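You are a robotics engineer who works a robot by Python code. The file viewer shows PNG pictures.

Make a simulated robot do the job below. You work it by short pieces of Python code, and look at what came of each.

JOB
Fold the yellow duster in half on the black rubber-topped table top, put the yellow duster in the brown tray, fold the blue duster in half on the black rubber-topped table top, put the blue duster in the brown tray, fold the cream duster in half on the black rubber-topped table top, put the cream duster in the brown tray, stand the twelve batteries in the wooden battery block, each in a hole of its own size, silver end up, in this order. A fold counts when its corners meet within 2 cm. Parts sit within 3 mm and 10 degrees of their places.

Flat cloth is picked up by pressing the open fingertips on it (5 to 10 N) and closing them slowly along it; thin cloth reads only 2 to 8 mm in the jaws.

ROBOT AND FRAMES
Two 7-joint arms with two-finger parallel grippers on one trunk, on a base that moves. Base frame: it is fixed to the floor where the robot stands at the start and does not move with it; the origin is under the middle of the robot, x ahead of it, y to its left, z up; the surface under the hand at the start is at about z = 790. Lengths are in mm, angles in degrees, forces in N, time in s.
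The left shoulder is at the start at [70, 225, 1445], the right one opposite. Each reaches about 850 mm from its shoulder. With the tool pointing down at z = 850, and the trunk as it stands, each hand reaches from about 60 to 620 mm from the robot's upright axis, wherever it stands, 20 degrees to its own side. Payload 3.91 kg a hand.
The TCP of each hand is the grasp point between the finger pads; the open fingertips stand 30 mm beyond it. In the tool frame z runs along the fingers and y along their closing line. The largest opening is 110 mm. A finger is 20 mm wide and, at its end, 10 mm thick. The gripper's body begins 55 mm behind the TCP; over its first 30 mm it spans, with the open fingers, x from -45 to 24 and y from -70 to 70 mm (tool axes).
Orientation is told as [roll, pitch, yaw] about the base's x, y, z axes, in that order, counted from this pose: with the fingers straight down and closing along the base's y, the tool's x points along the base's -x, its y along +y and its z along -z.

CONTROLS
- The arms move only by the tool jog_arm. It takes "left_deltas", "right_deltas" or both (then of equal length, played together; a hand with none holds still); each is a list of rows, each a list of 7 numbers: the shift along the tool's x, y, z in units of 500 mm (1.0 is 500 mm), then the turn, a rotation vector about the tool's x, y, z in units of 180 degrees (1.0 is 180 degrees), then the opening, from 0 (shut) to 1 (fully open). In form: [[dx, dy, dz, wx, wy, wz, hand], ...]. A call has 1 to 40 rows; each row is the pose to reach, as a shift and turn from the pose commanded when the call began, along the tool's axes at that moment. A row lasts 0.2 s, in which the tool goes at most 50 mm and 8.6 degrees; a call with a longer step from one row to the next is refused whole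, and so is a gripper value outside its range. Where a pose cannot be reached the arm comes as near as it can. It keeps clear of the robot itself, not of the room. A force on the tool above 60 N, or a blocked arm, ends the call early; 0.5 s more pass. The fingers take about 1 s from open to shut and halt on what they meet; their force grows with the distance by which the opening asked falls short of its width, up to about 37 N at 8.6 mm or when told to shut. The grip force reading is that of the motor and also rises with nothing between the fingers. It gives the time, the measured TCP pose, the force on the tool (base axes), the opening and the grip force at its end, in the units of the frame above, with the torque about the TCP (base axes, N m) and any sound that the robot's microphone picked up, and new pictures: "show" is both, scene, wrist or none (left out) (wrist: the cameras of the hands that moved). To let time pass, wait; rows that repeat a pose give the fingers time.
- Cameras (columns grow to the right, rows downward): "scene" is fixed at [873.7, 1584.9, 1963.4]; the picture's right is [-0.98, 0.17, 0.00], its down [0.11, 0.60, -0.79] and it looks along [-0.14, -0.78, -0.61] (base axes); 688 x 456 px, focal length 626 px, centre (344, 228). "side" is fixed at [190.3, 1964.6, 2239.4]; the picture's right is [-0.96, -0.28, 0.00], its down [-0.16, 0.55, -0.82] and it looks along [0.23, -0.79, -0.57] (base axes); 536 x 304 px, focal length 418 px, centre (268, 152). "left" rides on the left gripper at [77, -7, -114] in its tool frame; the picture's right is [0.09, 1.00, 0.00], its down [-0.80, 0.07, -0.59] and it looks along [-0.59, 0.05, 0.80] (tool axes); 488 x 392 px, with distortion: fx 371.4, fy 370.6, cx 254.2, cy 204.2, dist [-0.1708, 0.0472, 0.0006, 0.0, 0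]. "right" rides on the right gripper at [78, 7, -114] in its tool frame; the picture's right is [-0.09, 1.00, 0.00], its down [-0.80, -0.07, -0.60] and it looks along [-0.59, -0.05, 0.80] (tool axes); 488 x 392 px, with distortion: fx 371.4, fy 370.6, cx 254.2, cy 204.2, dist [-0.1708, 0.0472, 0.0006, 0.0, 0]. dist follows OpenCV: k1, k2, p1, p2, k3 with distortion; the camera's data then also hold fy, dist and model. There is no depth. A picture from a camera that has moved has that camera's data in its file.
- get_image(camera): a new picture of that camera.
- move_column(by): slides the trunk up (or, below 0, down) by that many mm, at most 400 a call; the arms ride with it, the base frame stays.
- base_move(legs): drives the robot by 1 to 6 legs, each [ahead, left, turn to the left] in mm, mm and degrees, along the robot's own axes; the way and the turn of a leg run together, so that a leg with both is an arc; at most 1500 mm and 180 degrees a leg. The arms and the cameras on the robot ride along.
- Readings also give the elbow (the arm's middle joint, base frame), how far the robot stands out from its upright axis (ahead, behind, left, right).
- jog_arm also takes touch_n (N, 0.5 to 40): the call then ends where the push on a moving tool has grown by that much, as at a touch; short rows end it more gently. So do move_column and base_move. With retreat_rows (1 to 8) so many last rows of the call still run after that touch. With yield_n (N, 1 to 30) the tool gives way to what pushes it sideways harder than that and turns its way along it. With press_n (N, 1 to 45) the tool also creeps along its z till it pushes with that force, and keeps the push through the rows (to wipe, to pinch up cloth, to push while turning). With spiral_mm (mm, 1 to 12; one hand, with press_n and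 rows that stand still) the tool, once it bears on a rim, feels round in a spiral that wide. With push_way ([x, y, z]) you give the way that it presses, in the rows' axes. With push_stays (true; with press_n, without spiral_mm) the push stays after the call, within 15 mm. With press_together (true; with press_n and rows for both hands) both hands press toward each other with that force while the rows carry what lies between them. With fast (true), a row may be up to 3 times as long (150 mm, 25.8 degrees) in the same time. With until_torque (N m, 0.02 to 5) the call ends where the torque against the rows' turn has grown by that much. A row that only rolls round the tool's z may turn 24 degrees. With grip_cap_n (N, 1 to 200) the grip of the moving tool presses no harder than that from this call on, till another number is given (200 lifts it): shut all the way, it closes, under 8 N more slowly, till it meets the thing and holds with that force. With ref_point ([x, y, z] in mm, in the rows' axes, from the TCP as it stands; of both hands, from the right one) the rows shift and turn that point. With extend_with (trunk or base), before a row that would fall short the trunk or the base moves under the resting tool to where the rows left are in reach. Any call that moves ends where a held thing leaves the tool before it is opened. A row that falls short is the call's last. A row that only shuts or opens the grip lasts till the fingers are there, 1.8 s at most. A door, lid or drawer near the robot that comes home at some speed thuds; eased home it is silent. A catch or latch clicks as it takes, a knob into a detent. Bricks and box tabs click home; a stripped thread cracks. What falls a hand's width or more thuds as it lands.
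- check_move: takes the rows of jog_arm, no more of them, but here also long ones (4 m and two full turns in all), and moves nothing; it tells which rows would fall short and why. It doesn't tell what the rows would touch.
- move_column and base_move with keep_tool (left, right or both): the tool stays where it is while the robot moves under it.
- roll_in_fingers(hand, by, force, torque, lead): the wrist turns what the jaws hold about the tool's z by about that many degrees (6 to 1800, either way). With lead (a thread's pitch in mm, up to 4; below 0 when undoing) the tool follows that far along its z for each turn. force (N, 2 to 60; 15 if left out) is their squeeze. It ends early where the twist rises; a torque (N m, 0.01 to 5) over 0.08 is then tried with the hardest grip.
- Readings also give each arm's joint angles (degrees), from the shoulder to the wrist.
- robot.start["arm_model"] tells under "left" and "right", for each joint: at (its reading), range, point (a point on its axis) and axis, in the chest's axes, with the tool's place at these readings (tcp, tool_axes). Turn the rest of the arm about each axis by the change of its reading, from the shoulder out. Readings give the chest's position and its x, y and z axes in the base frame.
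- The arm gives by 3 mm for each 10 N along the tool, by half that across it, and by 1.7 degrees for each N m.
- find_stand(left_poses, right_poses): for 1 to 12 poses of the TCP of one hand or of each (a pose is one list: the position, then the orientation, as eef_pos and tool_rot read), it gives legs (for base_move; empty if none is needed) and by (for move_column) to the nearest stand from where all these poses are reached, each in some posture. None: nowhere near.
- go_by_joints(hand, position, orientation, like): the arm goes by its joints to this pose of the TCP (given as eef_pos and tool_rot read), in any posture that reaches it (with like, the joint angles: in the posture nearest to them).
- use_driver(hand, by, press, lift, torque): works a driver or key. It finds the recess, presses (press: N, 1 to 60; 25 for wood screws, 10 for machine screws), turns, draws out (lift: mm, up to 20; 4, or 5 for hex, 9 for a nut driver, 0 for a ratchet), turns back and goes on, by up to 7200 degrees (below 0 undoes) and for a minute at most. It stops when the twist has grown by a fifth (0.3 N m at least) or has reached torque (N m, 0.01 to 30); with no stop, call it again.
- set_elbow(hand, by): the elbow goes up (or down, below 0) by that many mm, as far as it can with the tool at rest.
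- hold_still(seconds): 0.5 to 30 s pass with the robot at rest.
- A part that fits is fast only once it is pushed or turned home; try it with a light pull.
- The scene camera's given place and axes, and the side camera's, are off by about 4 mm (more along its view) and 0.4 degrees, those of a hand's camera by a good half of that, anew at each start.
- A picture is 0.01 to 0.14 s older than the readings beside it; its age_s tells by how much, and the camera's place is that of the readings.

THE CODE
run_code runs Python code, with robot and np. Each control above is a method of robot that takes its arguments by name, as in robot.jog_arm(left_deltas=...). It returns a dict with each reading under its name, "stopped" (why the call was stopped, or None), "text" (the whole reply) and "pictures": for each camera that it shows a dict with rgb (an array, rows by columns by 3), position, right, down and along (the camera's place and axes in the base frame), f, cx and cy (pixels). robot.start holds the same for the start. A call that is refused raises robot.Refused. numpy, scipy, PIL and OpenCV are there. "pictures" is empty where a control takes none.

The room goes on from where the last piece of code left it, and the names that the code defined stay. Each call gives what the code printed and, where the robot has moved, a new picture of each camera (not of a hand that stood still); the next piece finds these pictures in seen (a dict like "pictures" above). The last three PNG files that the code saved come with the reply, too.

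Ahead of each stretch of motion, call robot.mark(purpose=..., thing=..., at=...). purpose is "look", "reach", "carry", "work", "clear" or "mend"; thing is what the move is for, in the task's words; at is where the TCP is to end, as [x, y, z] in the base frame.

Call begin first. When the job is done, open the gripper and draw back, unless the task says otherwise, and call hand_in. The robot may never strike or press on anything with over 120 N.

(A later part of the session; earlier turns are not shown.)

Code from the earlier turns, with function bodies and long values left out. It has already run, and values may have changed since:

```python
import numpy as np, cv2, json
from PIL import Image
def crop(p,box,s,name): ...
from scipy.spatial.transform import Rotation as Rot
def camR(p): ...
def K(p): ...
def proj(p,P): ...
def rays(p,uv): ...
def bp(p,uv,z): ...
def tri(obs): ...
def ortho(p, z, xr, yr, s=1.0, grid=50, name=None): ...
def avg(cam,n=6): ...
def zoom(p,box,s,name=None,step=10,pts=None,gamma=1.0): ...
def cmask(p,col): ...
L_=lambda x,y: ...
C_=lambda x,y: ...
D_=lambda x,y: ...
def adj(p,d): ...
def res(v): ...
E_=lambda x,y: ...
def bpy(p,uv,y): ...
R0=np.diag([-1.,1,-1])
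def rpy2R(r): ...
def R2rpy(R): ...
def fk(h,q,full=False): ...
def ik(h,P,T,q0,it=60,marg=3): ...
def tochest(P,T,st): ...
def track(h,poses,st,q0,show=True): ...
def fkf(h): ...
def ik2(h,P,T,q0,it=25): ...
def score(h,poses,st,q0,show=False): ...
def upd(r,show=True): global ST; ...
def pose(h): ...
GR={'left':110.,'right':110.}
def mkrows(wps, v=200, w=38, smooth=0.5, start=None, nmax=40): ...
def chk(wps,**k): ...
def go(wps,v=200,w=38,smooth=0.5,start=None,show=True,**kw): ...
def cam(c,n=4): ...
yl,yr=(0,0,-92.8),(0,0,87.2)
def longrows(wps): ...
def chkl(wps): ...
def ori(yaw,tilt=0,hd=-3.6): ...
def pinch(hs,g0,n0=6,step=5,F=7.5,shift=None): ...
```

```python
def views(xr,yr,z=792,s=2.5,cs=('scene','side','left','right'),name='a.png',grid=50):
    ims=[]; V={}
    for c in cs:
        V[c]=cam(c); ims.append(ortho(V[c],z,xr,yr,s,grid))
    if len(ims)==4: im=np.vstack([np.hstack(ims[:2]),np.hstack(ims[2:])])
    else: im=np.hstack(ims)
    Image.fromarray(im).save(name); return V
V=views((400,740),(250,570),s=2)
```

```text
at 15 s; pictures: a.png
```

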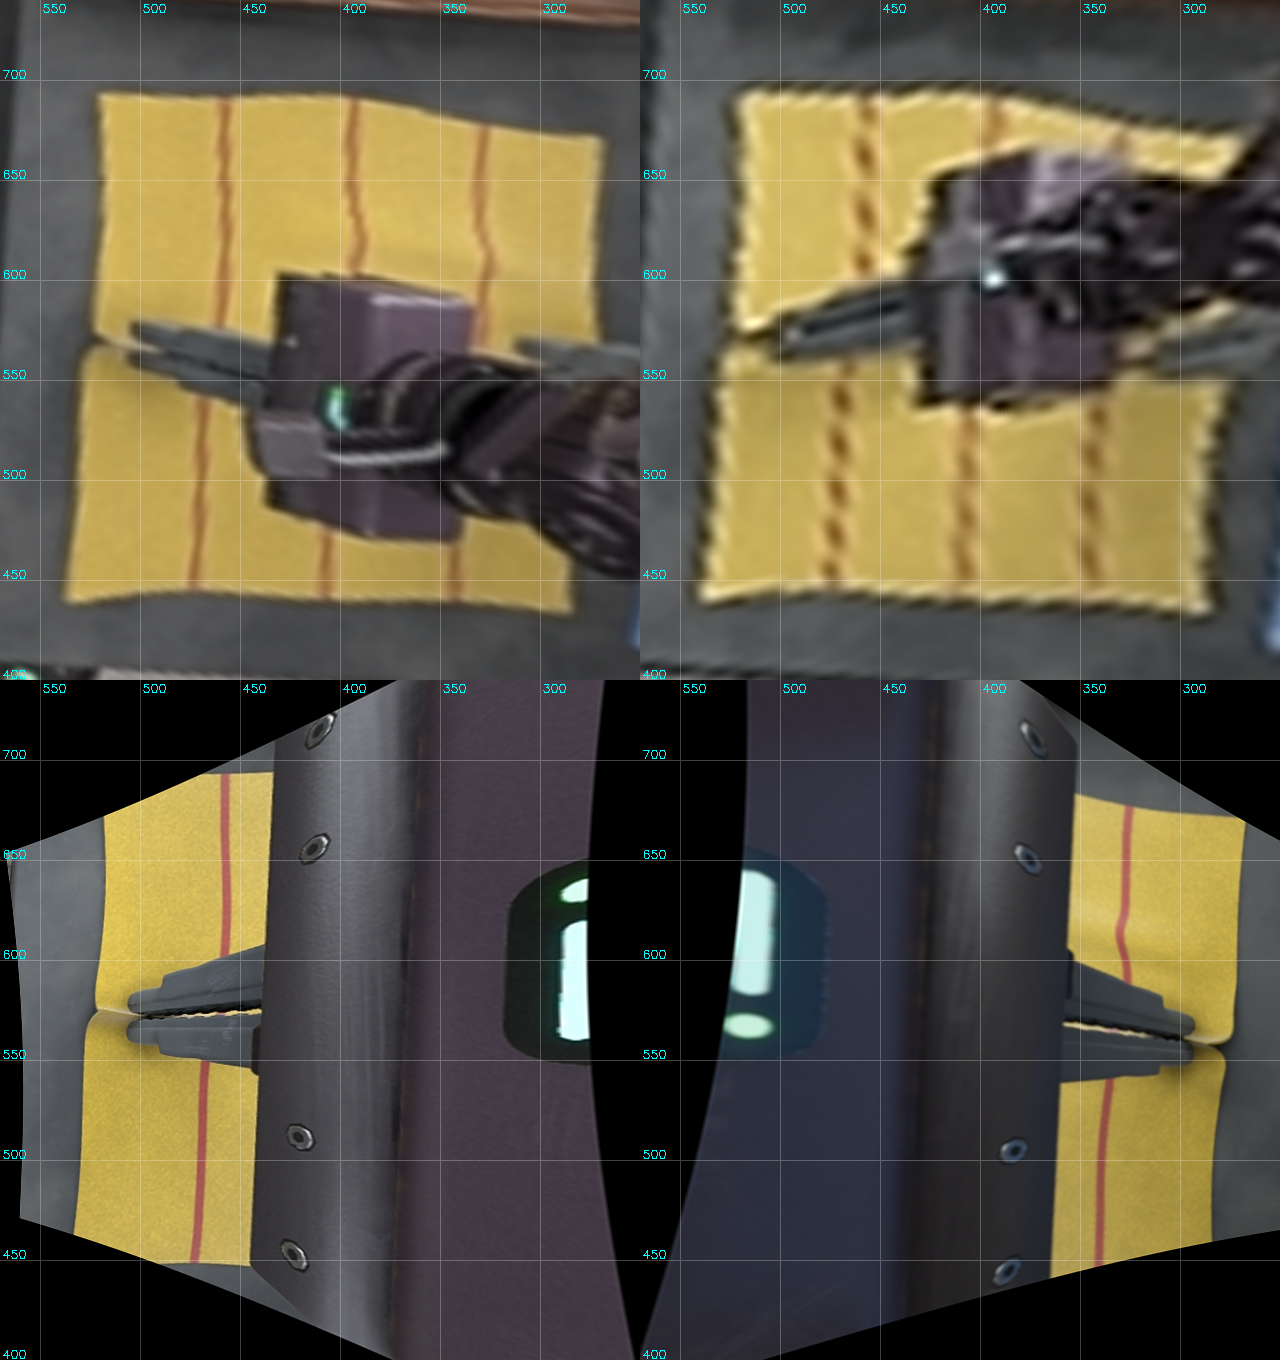

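```python
robot.mark(purpose='work',thing='yellow duster',at=[660,492,965])
pl_,_=pose('left'); pr_,_=pose('right')
d1=np.array([0,0,25.]); d2=np.array([88,-4.3,143.])
go({'left':[(pl_+d1,yl,0),(pl_+d2,yl,0)],'right':[(pr_+d1,yr,0),(pr_+d2,yr,0)]},v=[70,110])
zoom(cam('scene'),(300,200,460,350),6,'a.png',10); zoom(cam('side'),(230,150,330,240),9,'b.png',10)
```

```text
t 18.6 stopped: None base [271.8, 275.1, -3.9] chest [277.2, 278.3, 1385.1]
  left [657.  492.1 962.8] [ -0.1  -0.1 -93.2] F [ 2.5  1.  -0.4] gap 2.2 grip 22.8 q [  80.   58. -111.  114.  -65.  -16.   54.]
  right [648.2 299.2 961.6] [ 0.1 -0.1 87.1] F [-0.1  3.4 -1.3] gap 2.2 grip 37.0 q [   2.   -6.  -37.   98.  -14. -104.  -40.]
  TEXT: ["left joints allow a turn about the tool's z of: [230.0, -120.0]", "right joints allow a turn about the tool's z of: [10.0, -20.0]"]
at 20 s; pictures: scene, right, left, side, a.png, b.png
```

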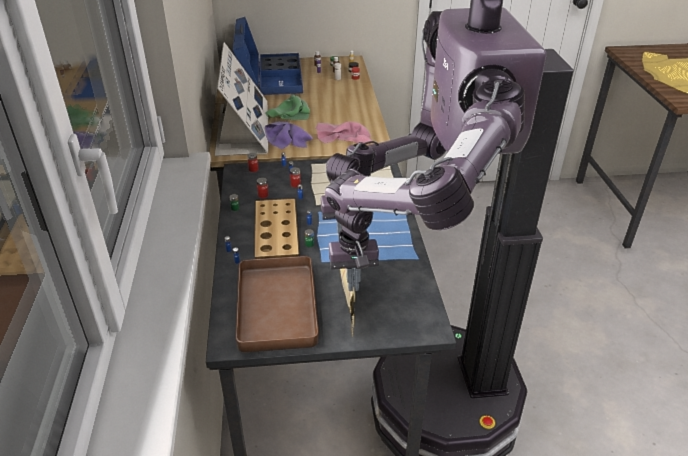

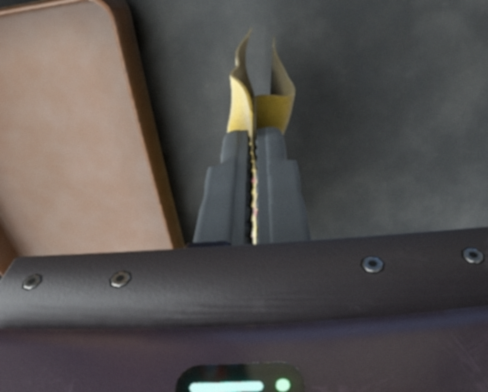

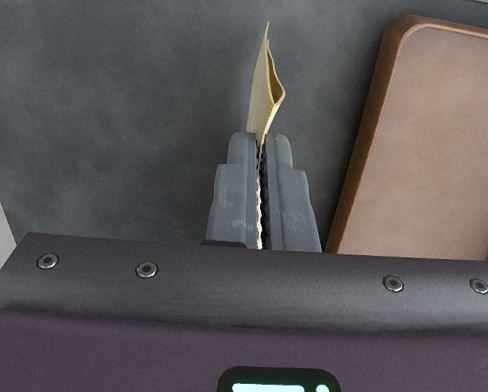

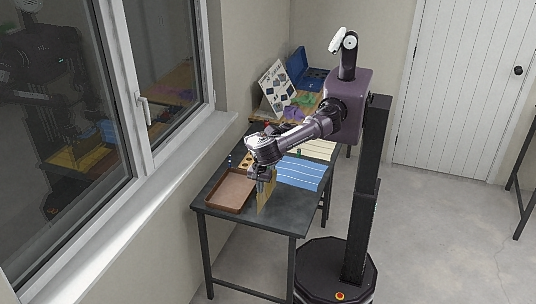

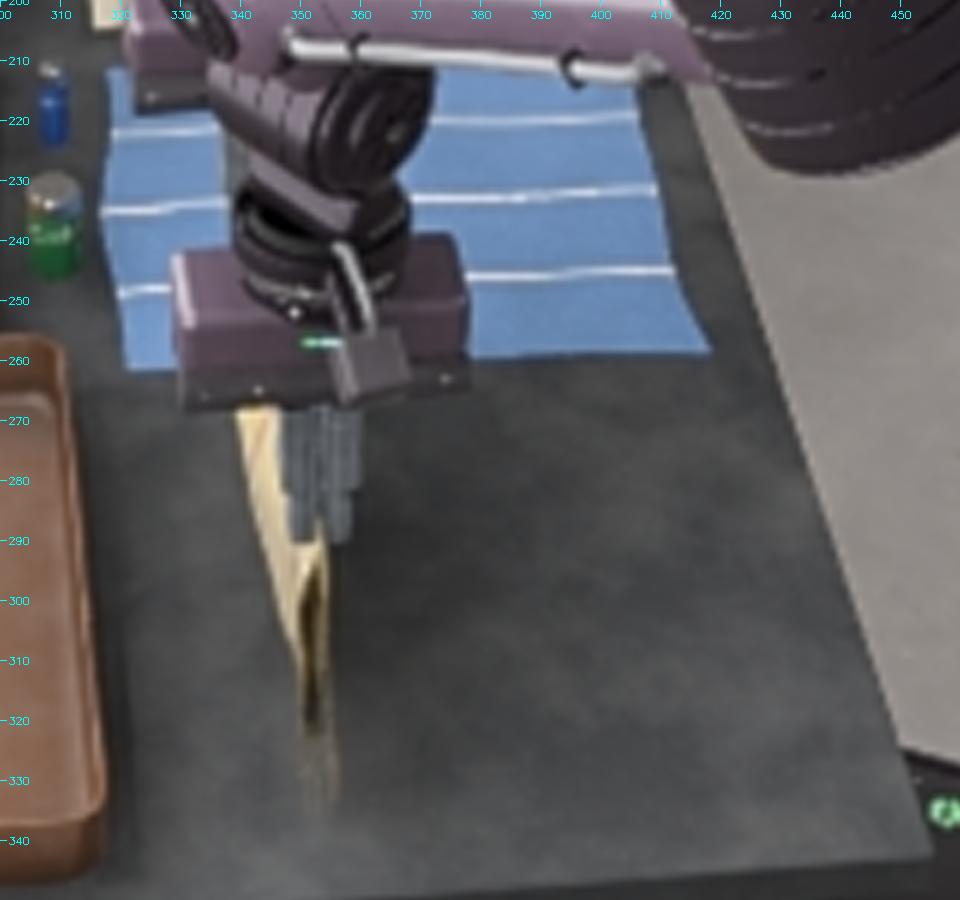

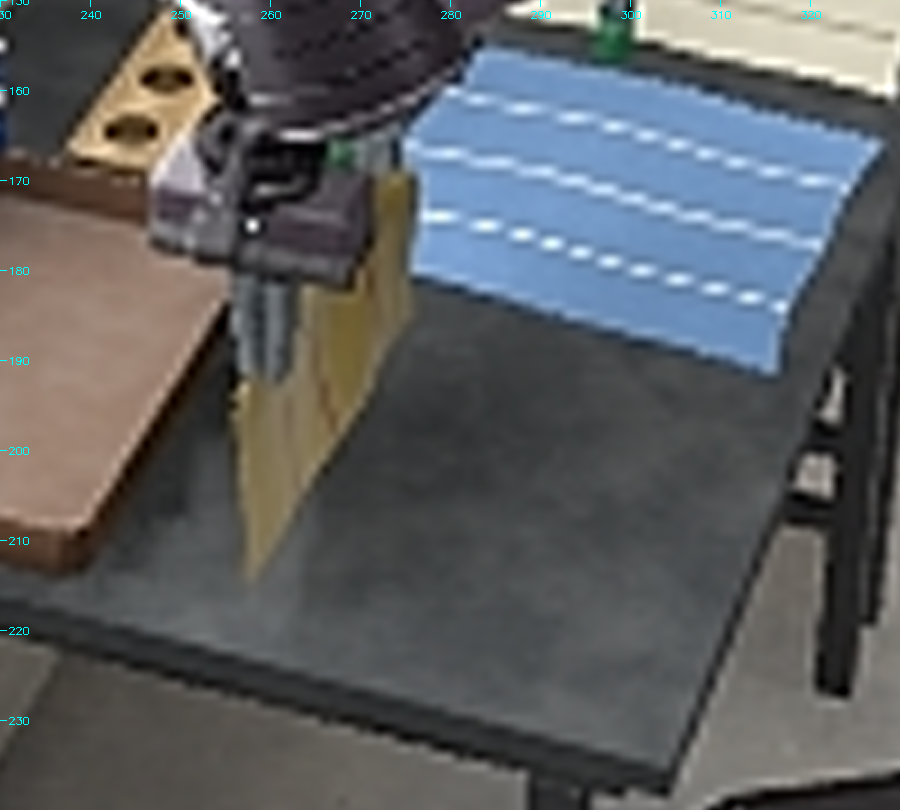

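```python
def pair(c,yaw,half,z,tilt=0,g=0):
    # c: middle between the hands; yaw: turn of the cloth
    u=np.array([-np.sin(np.radians(yaw)),np.cos(np.radians(yaw))])
    return ((*(np.array(c)+half*u),z),ori(yaw-90,tilt,yaw),g),((*(np.array(c)-half*u),z),ori(yaw+90,tilt,yaw),g)
def both(lst): return {'left':[a for a,b in lst],'right':[b for a,b in lst]}
def mid():
    a,b=pose('left')[0],pose('right')[0]; d=a-b
    return (a+b)/2,-np.degrees(np.arctan2(d[0],d[1])),np.linalg.norm(d[:2])/2
c,yw,hf=mid(); print(c,yw,hf)
yw=-2.8; f=np.array([np.cos(np.radians(yw)),np.sin(np.radians(yw))])
W=both([pair(c[:2]+f*dx,yw,hf,z) for dx,z in [(-35,942),(-90,892),(-146,840),(-160,827)]])
chk(W,v=100)
robot.mark(purpose='work',thing='yellow duster',at=list(map(float,W['left'][-1][0])))
go(W,v=[100,100,100,60])
V=views((420,700),(250,570),s=2.1)
```

```text
[652.6  395.65 962.2 ] -2.6119933846699768 96.55031071933432
rows 14 check: every row is in reach
t 23.0 stopped: None base [271.8, 275.1, -3.9] chest [275.7, 278.3, 1385.0]
  left [497.5 499.7 826.5] [  0.    0.2 -92.6] F [ 4.  -1.8  2.3] gap 2.2 grip 23.4 q [  54.   59. -122.  114.  -33.  -39.   41.]
  right [488.2 306.4 826.7] [ 0.  -0.1 87.6] F [1.4 4.6 3.3] gap 2.2 grip 37.2 q [ -6.  12. -61.  95.  -8. -82. -22.]
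  TEXT: ["left joints allow a turn about the tool's z of: [220.0, -140.0]", "right joints allow a turn about the tool's z of: [170.0, -280.0]"]
at 23 s; pictures: scene, right, left, side, a.png
```

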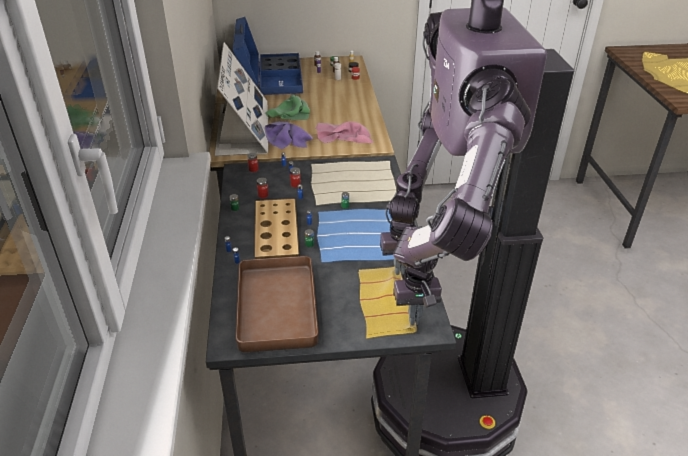

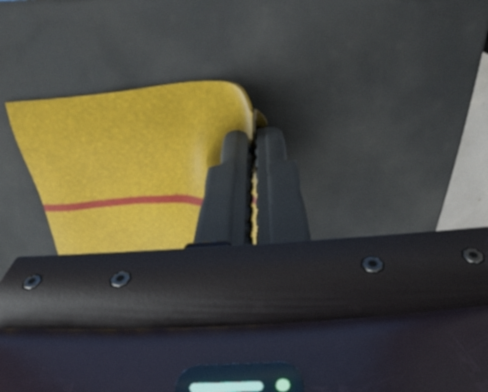

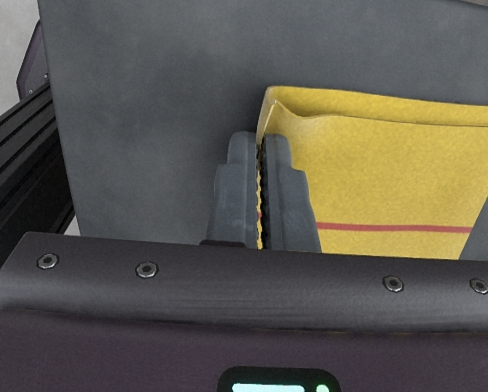

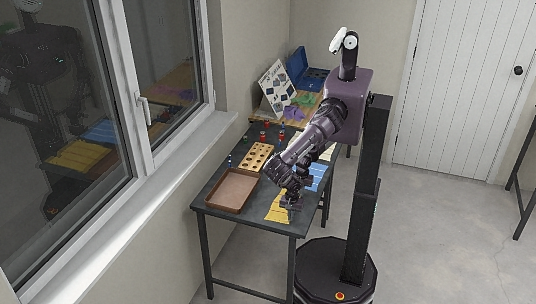

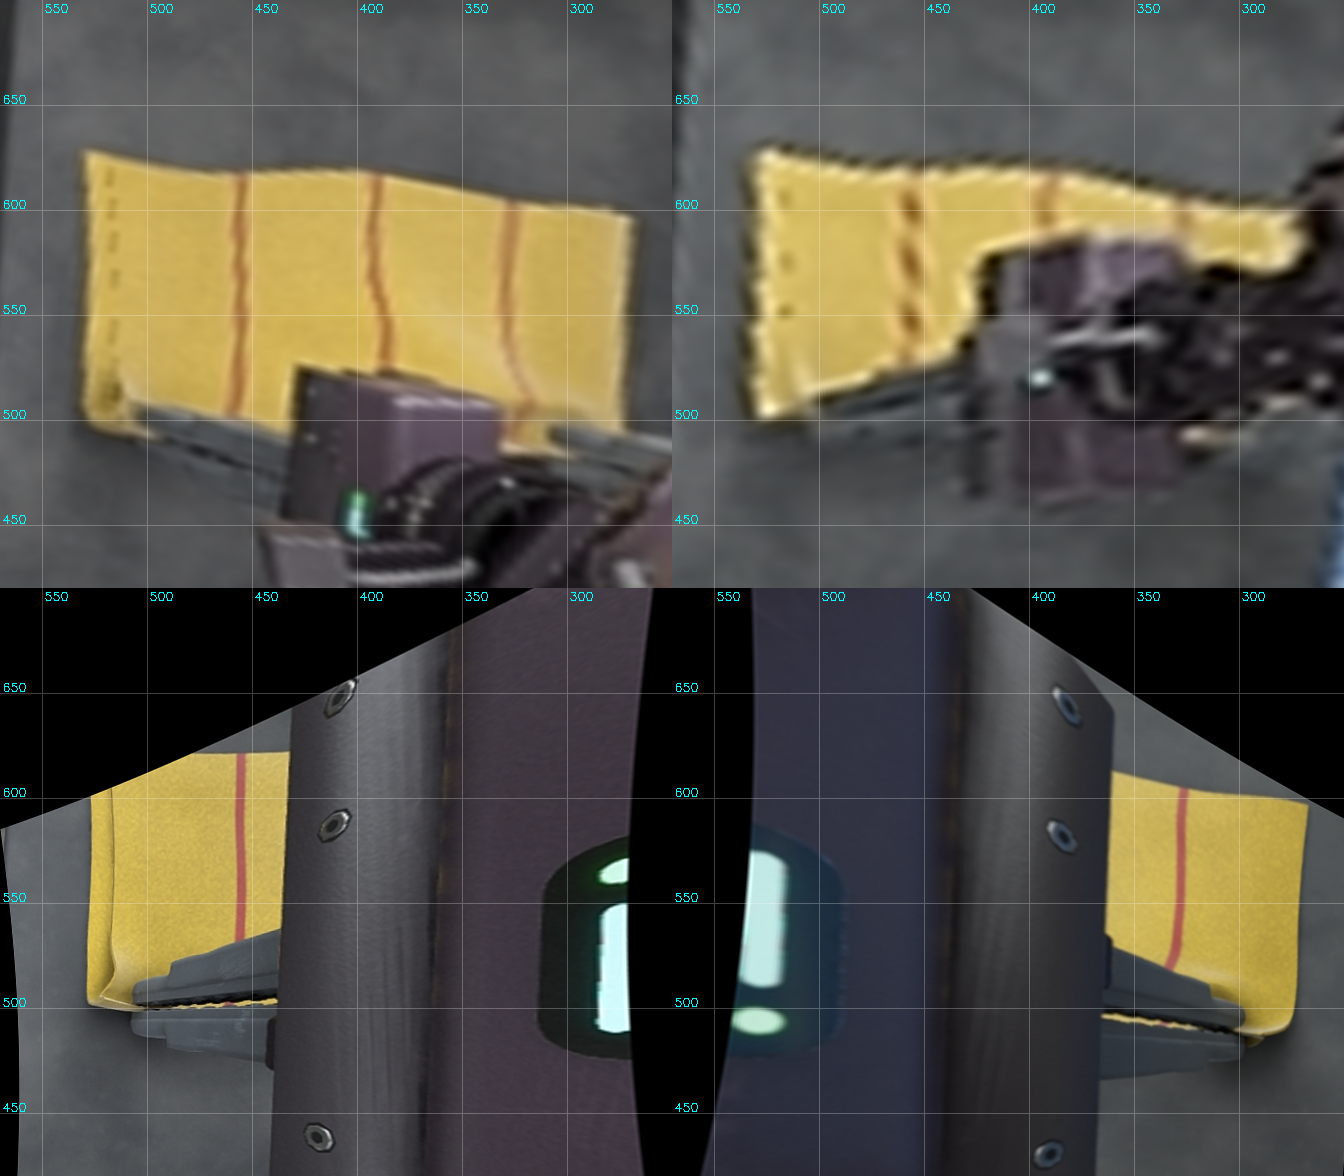

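```python
c,yw_,hf=mid()
W=both([pair(c[:2]+f*dx,yw,hf,z,0,g) for dx,z,g in [(-3,830,36),(-5,868,44)]])
robot.mark(purpose='clear',thing='yellow duster',at=list(map(float,W['left'][-1][0])))
go(W,v=[8,70],smooth=0.3)
V=views((420,700),(250,570),s=2.1)
```

```text
t 24.9 stopped: None base [271.8, 275.0, -3.9] chest [275.4, 278.1, 1384.9]
  left [492.8 500.2 868.5] [ -0.2  -0.1 -92.7] F [1.9 2.  0.6] gap 42.8 grip 0.2 q [  57.   64. -120.  122.  -40.  -40.   43.]
  right [482.6 306.3 867.4] [-0.3  0.2 87.1] F [ 1.8  2.2 -3.4] gap 43.4 grip 0.0 q [ -7.  14. -61. 103.  -8. -88. -21.]
  TEXT: ["left joints allow a turn about the tool's z of: [220.0, -130.0]", "right joints allow a turn about the tool's z of: [270.0, -220.0]"]
at 25 s; pictures: scene, right, left, side, a.png
```

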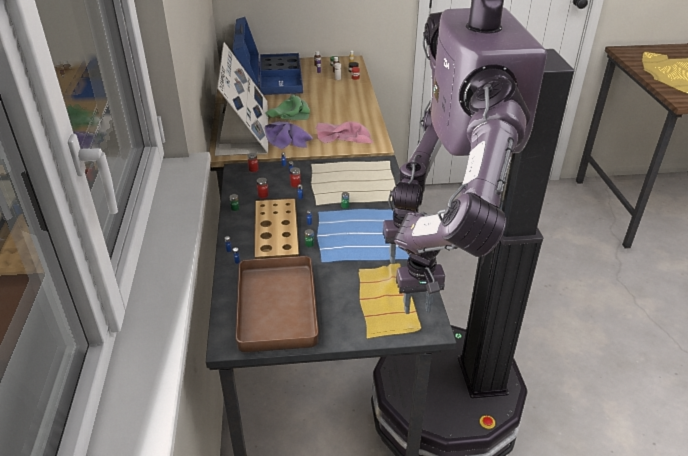

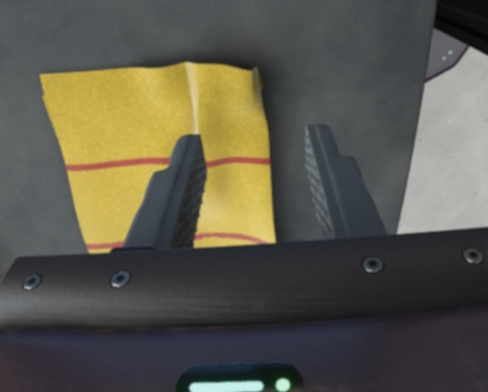

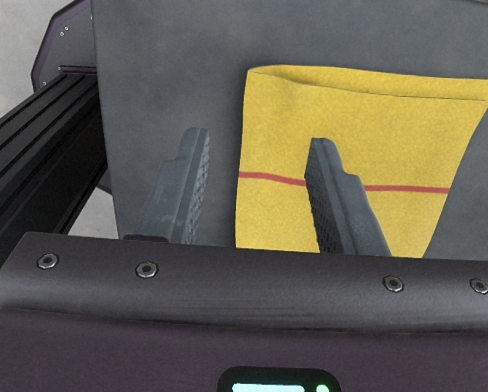

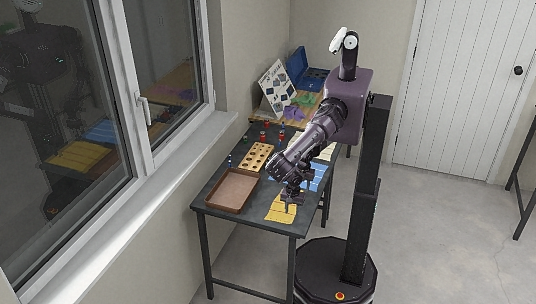

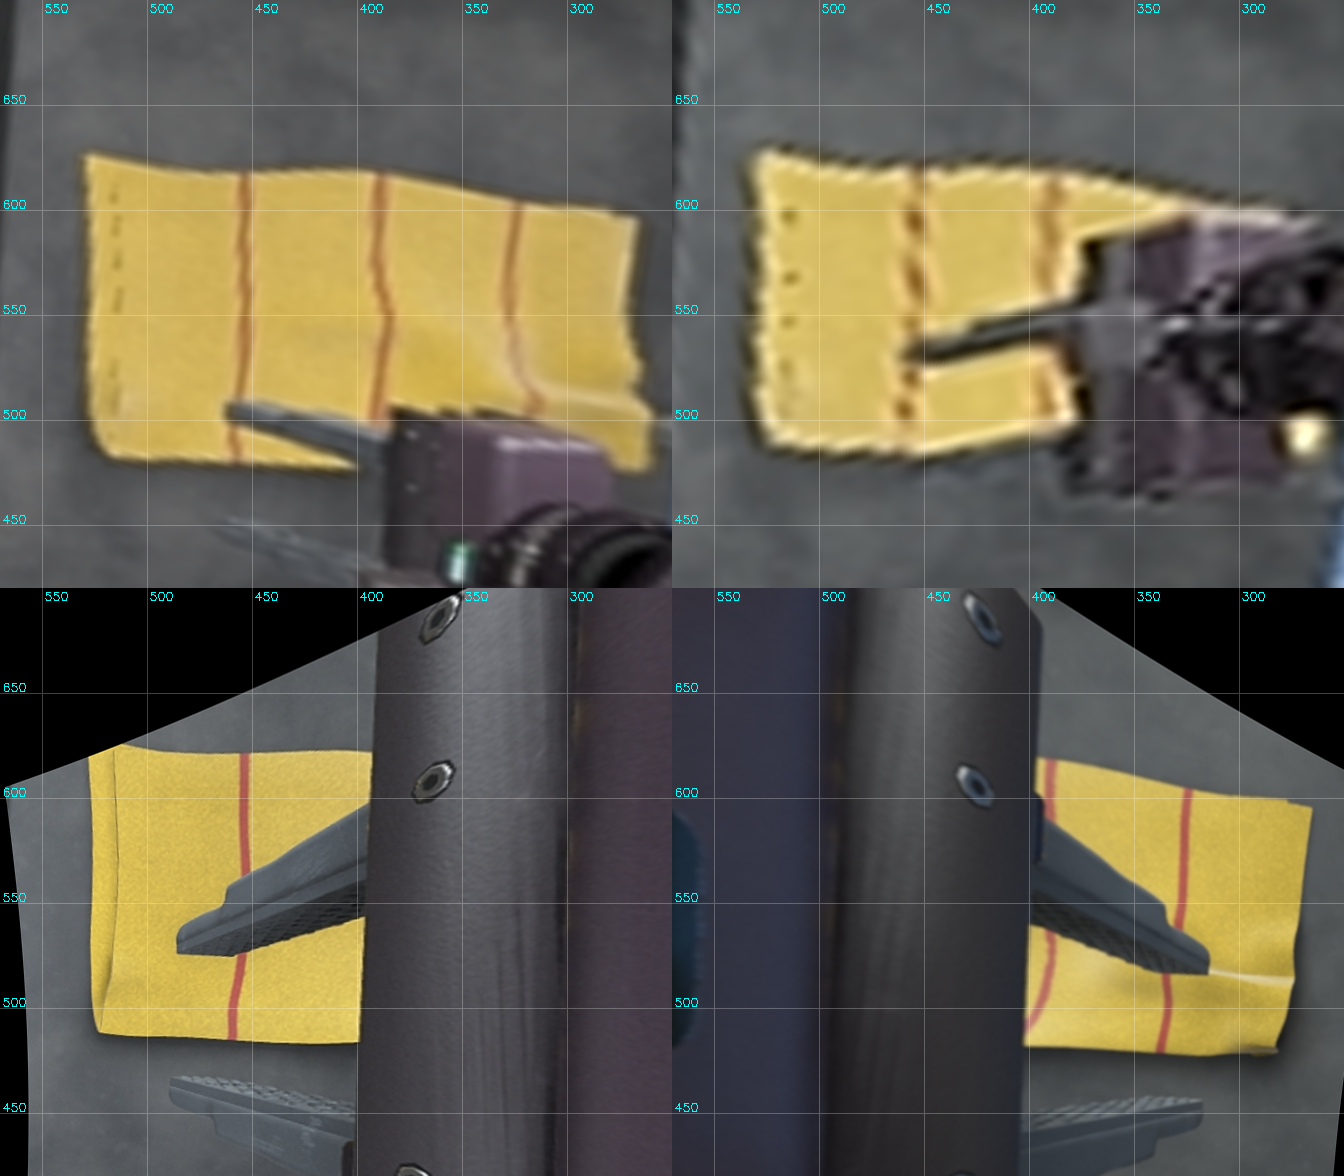

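```python
def pinch2(hs,g0,fwd,n0=5,step=4,F=7.5):
    # the finger on the cloth stays where it is: the hand shifts by half the closing, a row late as the fingers lag
    gs=[g0]*n0+list(np.arange(g0-step,2.9,-step))+[0,0,0,0]
    gl=[g0]+gs[:-1]; rows={}
    for h in hs:
        _,Rs=pose(h); rr=[]
        for g,g_ in zip(gs,gl):
            d=Rs.T@(np.array([*fwd,0.])*(g0-max(g_,3))/2)
            rr.append([float(d[0]/500),float(d[1]/500),0.,0.,0.,0.,float(g/110)])
        rows[h+'_deltas']=rr
    r=robot.jog_arm(**rows,press_n=F)
    for h in hs: GR[h]=0.
    return upd(r)
robot.mark(purpose='reach',thing='yellow duster',at=[492.5,495,828])
go({'left':[((492.5,495,829),yl,36)],'right':[((484.5,307,829),yr,36)]},v=80)
robot.mark(purpose='work',thing='yellow duster',at=[509,494,822])
pinch2(['left','right'],36,f)
V=views((420,700),(250,570),s=2.1)
```

```text
t 26.4 stopped: None base [271.7, 275.1, -3.9] chest [275.3, 278.3, 1384.5]
  left [492.5 495.3 828.6] [  0.   -0.2 -92.7] F [ 1.9 -0.7  0.5] gap 36.8 grip 0.0 q [  54.   58. -122.  114.  -32.  -39.   41.]
  right [484.7 307.1 829.2] [-0.1  0.1 87.2] F [-0.5  3.1 -0.5] gap 36.3 grip 0.0 q [ -5.  13. -62.  96.  -8. -82. -21.]
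  TEXT: ["left joints allow a turn about the tool's z of: [220.0, -140.0]", "right joints allow a turn about the tool's z of: [170.0, -280.0]"]
t 30.4 stopped: None base [271.8, 275.1, -3.9] chest [273.3, 277.6, 1384.6]
  left [506.9 493.2 822.6] [  0.1   0.  -93.1] F [-2.2 -2.1  7.3] gap 2.4 grip 19.5 q [  54.   57. -121.  112.  -34.  -37.   41.]
  right [498.6 307.8 823.9] [ 0.3 -0.2 87.3] F [-6.5  3.7  7.7] gap 2.9 grip 37.1 q [ -5.  11. -59.  93.  -9. -81. -23.]
  TEXT: ["left joints allow a turn about the tool's z of: [220.0, -140.0]", "right joints allow a turn about the tool's z of: [150.0, -280.0]"]
at 31 s; pictures: scene, right, left, side, a.png
```

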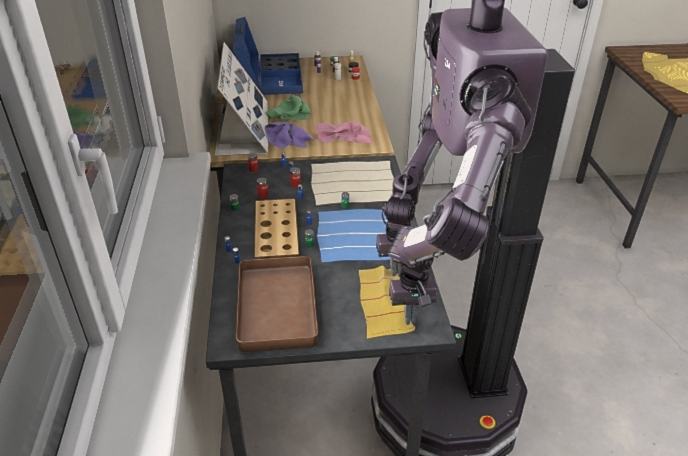

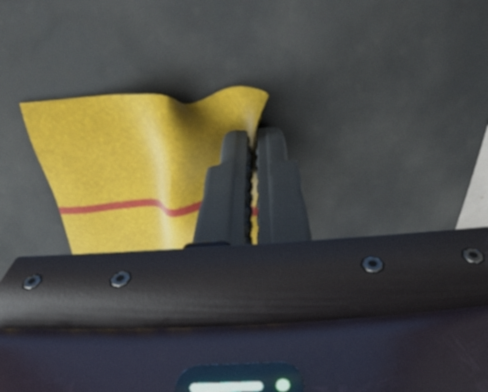

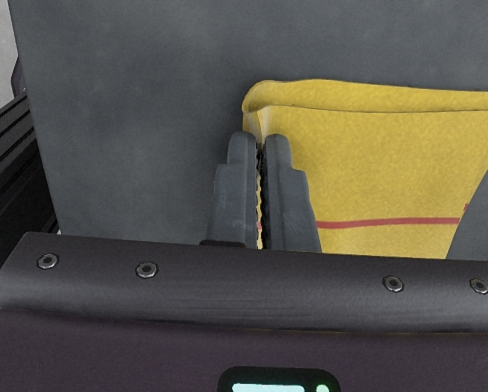

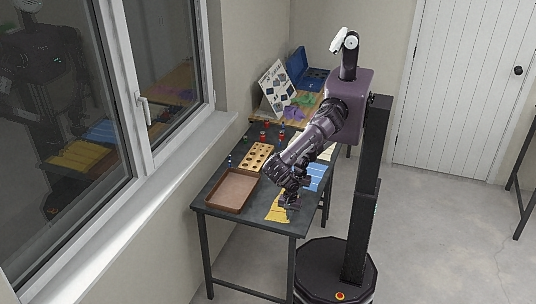

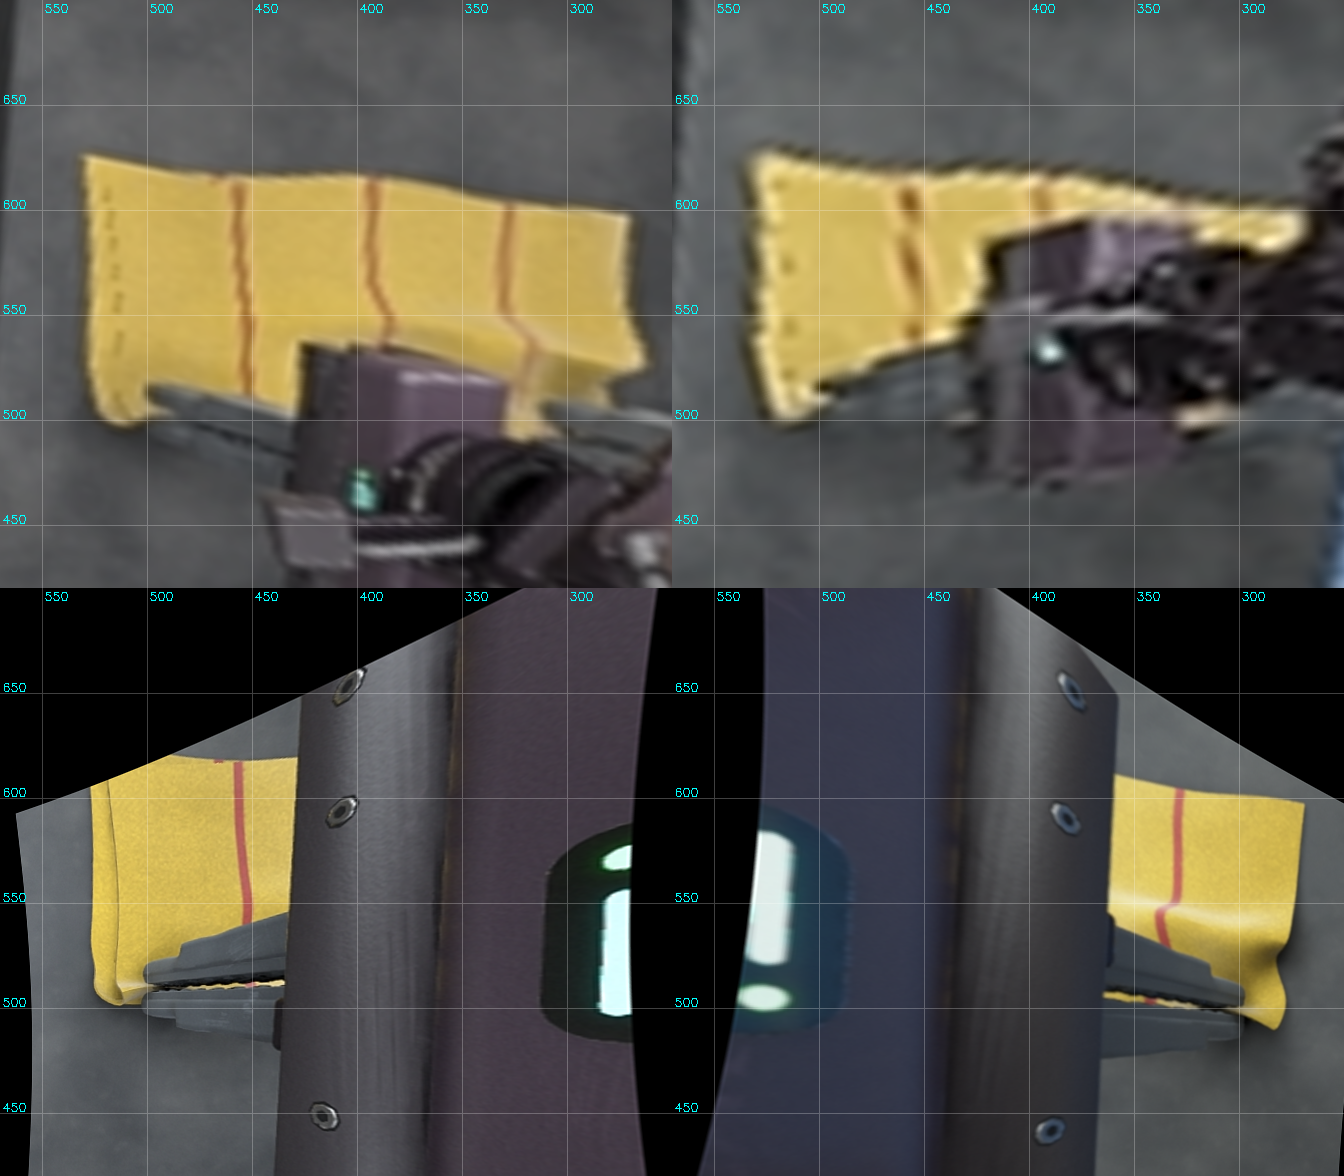

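```python
c,yw_,hf=mid(); print(c,yw_,hf)
W=both([pair(c[:2]+f*2,yw,hf,845),pair(c[:2]+f*100,yw,hf,950,5),pair((670,384),-3.2,hf,1003,10)])
chk(W,v=120)
robot.mark(purpose='carry',thing='yellow duster',at=[795,470,835])
go(W,v=[70,120,120])
zoom(cam('scene'),(280,200,440,350),6,'a.png',10); zoom(cam('side'),(220,140,320,230),9,'b.png',10)
```

```text
[502.75 400.5  823.25] -2.5633098823857017 92.79284724589496
rows 14 check: every row is in reach
t 33.9 stopped: None base [271.8, 275.1, -3.9] chest [277.1, 278.3, 1385.0]
  left [ 677.5  478.6 1001.8] [ 10.1  -0.1 -93. ] F [0.5 0.  0.6] gap 2.2 grip 19.1 q [  78.   61. -102.  121.  -67.  -25.   57.]
  right [ 666.5  290.1 1000.2] [-9.9  0.4 86.7] F [-0.3  2.7 -3.1] gap 2.5 grip 36.7 q [   6.   -0.  -42.  105.  -14. -103.  -34.]
  TEXT: ["left joints allow a turn about the tool's z of: [240.0, -120.0]", "right joints allow a turn about the tool's z of: [0.0, -70.0]"]
at 35 s; pictures: scene, right, left, side, a.png, b.png
```

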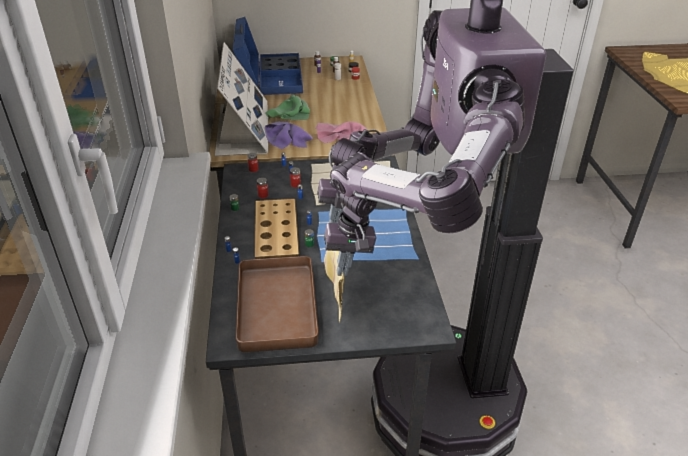

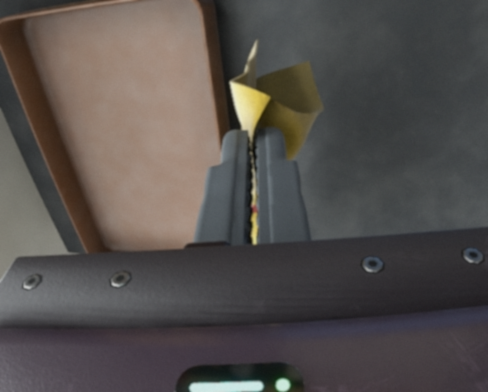

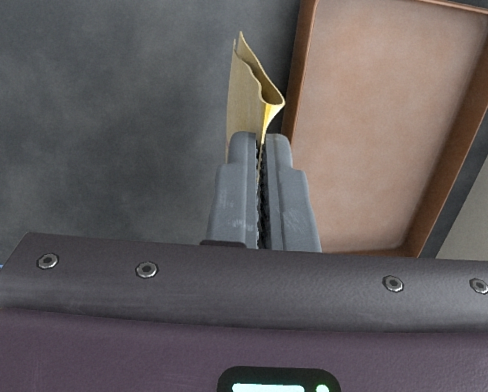

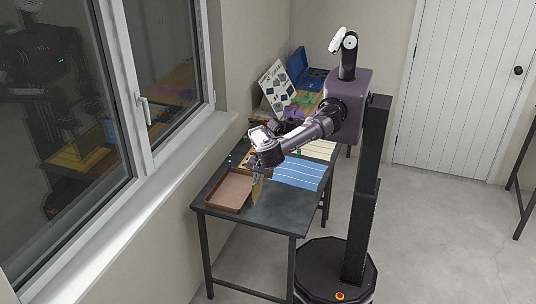

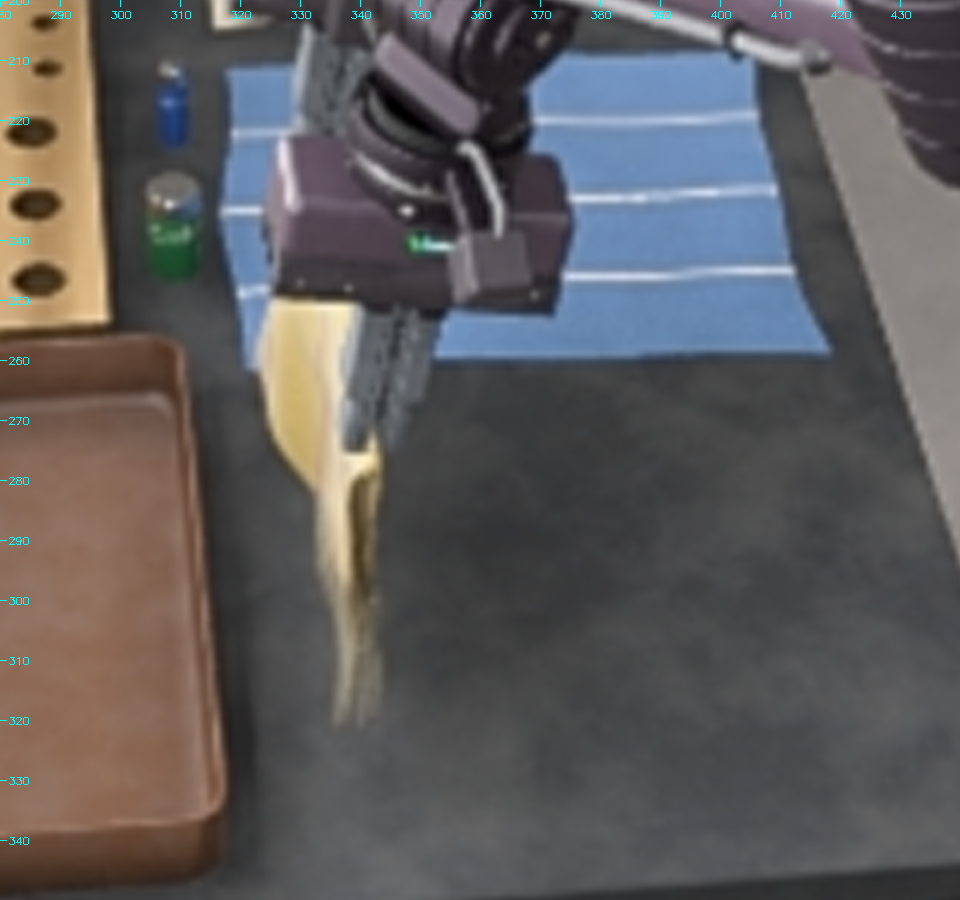

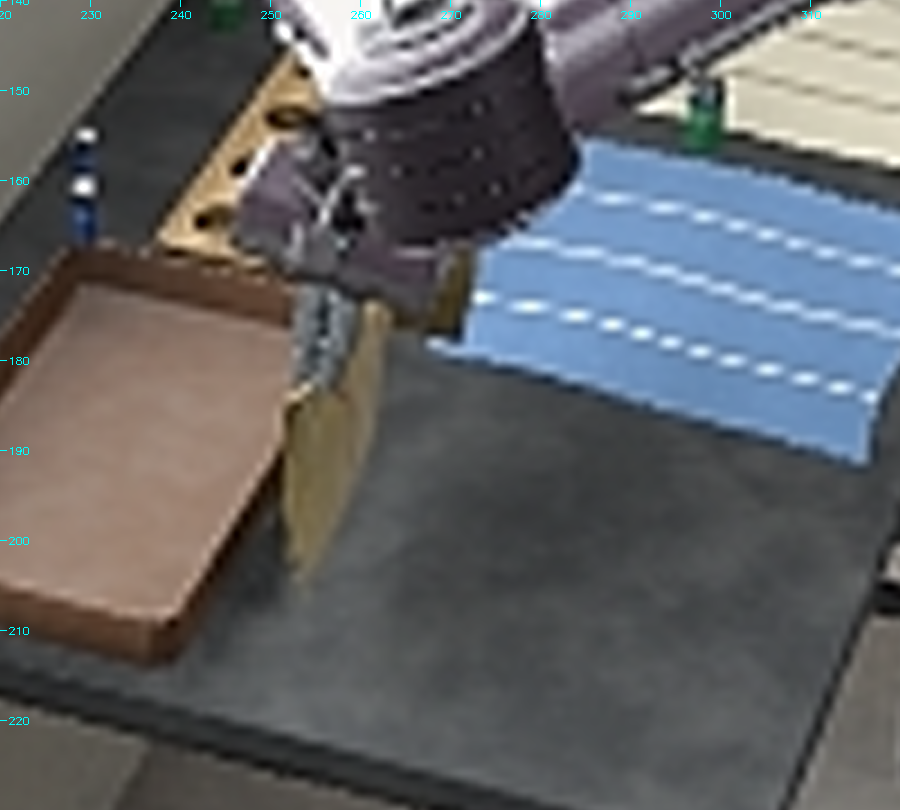

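```python
V={c:cam(c,6) for c in ['scene','side','left','right']}
a=zoom(V['right'],(200,20,350,180),4.5,None,20,gamma=0.8); b=zoom(V['left'],(180,15,330,175),4.5,None,20,gamma=0.8)
Image.fromarray(np.hstack([a,b])).save('a.png')
zoom(V['side'],(240,155,290,215),15,'b.png',10,gamma=0.7)
for nm,uv in [('lowR',(308,62)),('topR',(256,41))]:
    print(nm,[bp(V['right'],uv,z)[0].round() for z in (830,845,860)], proj(V['side'],[bp(V['right'],uv,z)[0] for z in (830,845,860)]).round(1))
for nm,uv in [('lowL',(235,39)),('topL',(241,32))]:
    print(nm,[bp(V['left'],uv,z)[0].round() for z in (830,845,860)], proj(V['scene'],[bp(V['left'],uv,z)[0] for z in (830,845,860)]).round(1))
```

```text
lowR [array([656., 290., 830.]), array([655., 286., 845.]), array([654., 282., 860.])] [[270.9 182.3]
 [271.3 179.7]
 [271.7 177.1]]
topR [array([693., 270., 830.]), array([690., 268., 845.]), array([687., 265., 860.])] [[265.3 179. ]
 [266.  176.5]
 [266.6 174.1]]
lowL [array([693., 495., 830.]), array([691., 499., 845.]), array([689., 502., 860.])] [[337.9 320.7]
 [339.  317.3]
 [340.  313.8]]
topL [array([698., 500., 830.]), array([695., 503., 845.]), array([693., 506., 860.])] [[336.5 322.4]
 [337.6 318.9]
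 [338.7 315.3]]
at 35 s; pictures: a.png, b.png
```

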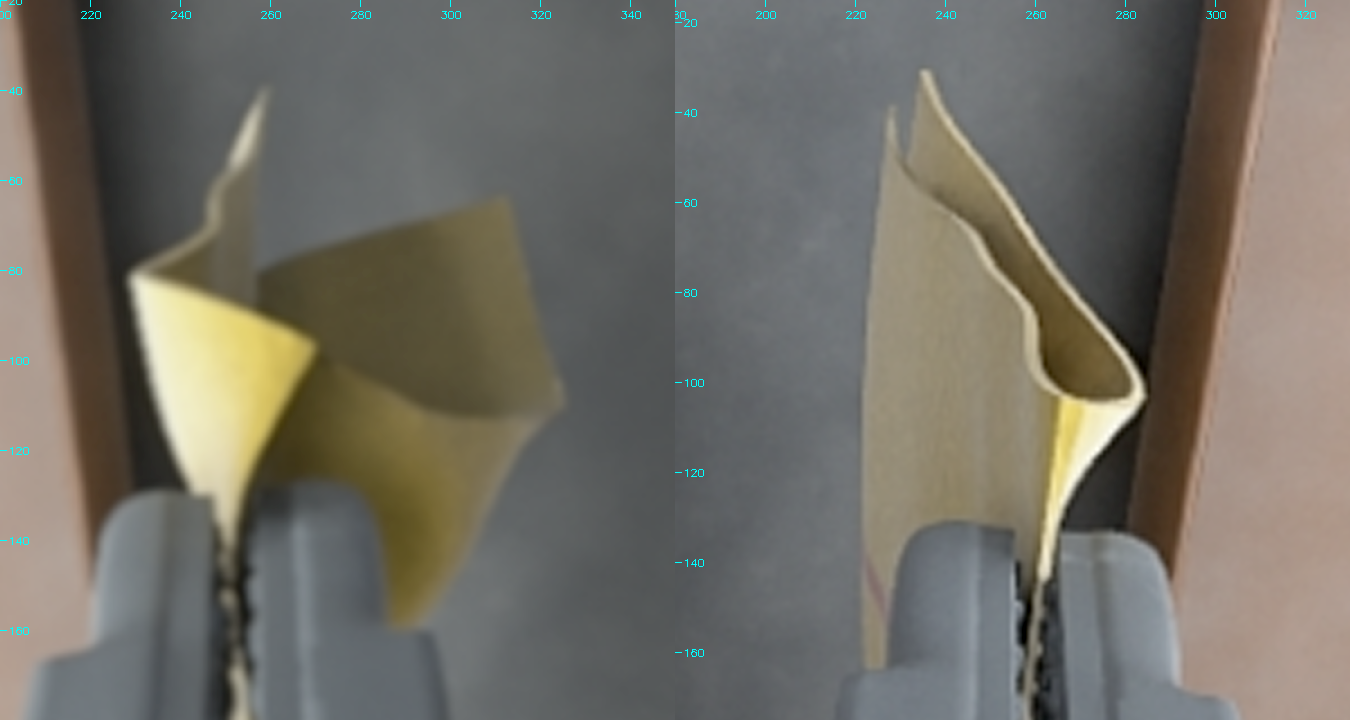

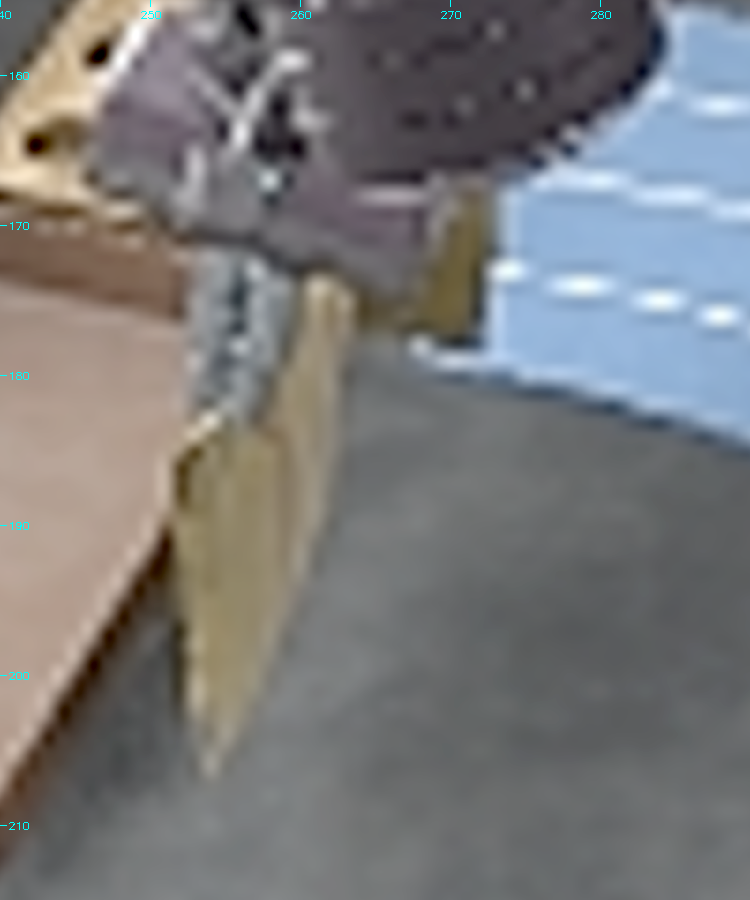

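```python
TY=-3.6; TC=np.array([839.,375.]); tf=np.array([np.cos(np.radians(TY)),np.sin(np.radians(TY))])
hf=94.5
def tp(dx,z,tilt,g=0,hf_=None): return pair(TC+tf*dx,TY,hf if hf_ is None else hf_,z,tilt,g)
W=both([tp(-40,1004,13),tp(56,999,15),tp(56,970,15),tp(28,945,14),tp(-2,910,11)])
r=chk(W,v=[150,110,70,80,90])
if 'every row' in r['text']:
    go(W,v=[150,110,70,80,90])
    V={c:cam(c,4) for c in ['scene','side','left','right']}
    a=zoom(V['right'],(100,0,380,200),2.5,None,20,gamma=0.8); b=zoom(V['left'],(140,0,420,200),2.5,None,20,gamma=0.8)
    Image.fromarray(np.hstack([a,b])).save('a.png')
```

```text
rows 19 check: every row is in reach
t 39.4 stopped: None base [271.8, 275.0, -3.9] chest [279.3, 278.0, 1384.0]
  left [842.9 469.3 909. ] [ 11.1   0.3 -93.6] F [ 1.9 -0.7  0. ] gap 2.2 grip 19.2 q [  72.   37. -104.   75.  -54.  -14.   36.]
  right [831.7 281.1 909.7] [-11.2  -0.3  86.2] F [ 1.1  2.8 -2. ] gap 2.5 grip 36.7 q [ 28.  -8. -34.  60. -14. -78. -42.]
  TEXT: ["left joints allow a turn about the tool's z of: [230.0, -310.0]", "right joints allow a turn about the tool's z of: [10.0, -250.0]"]
at 40 s; pictures: scene, right, left, side, a.png
```

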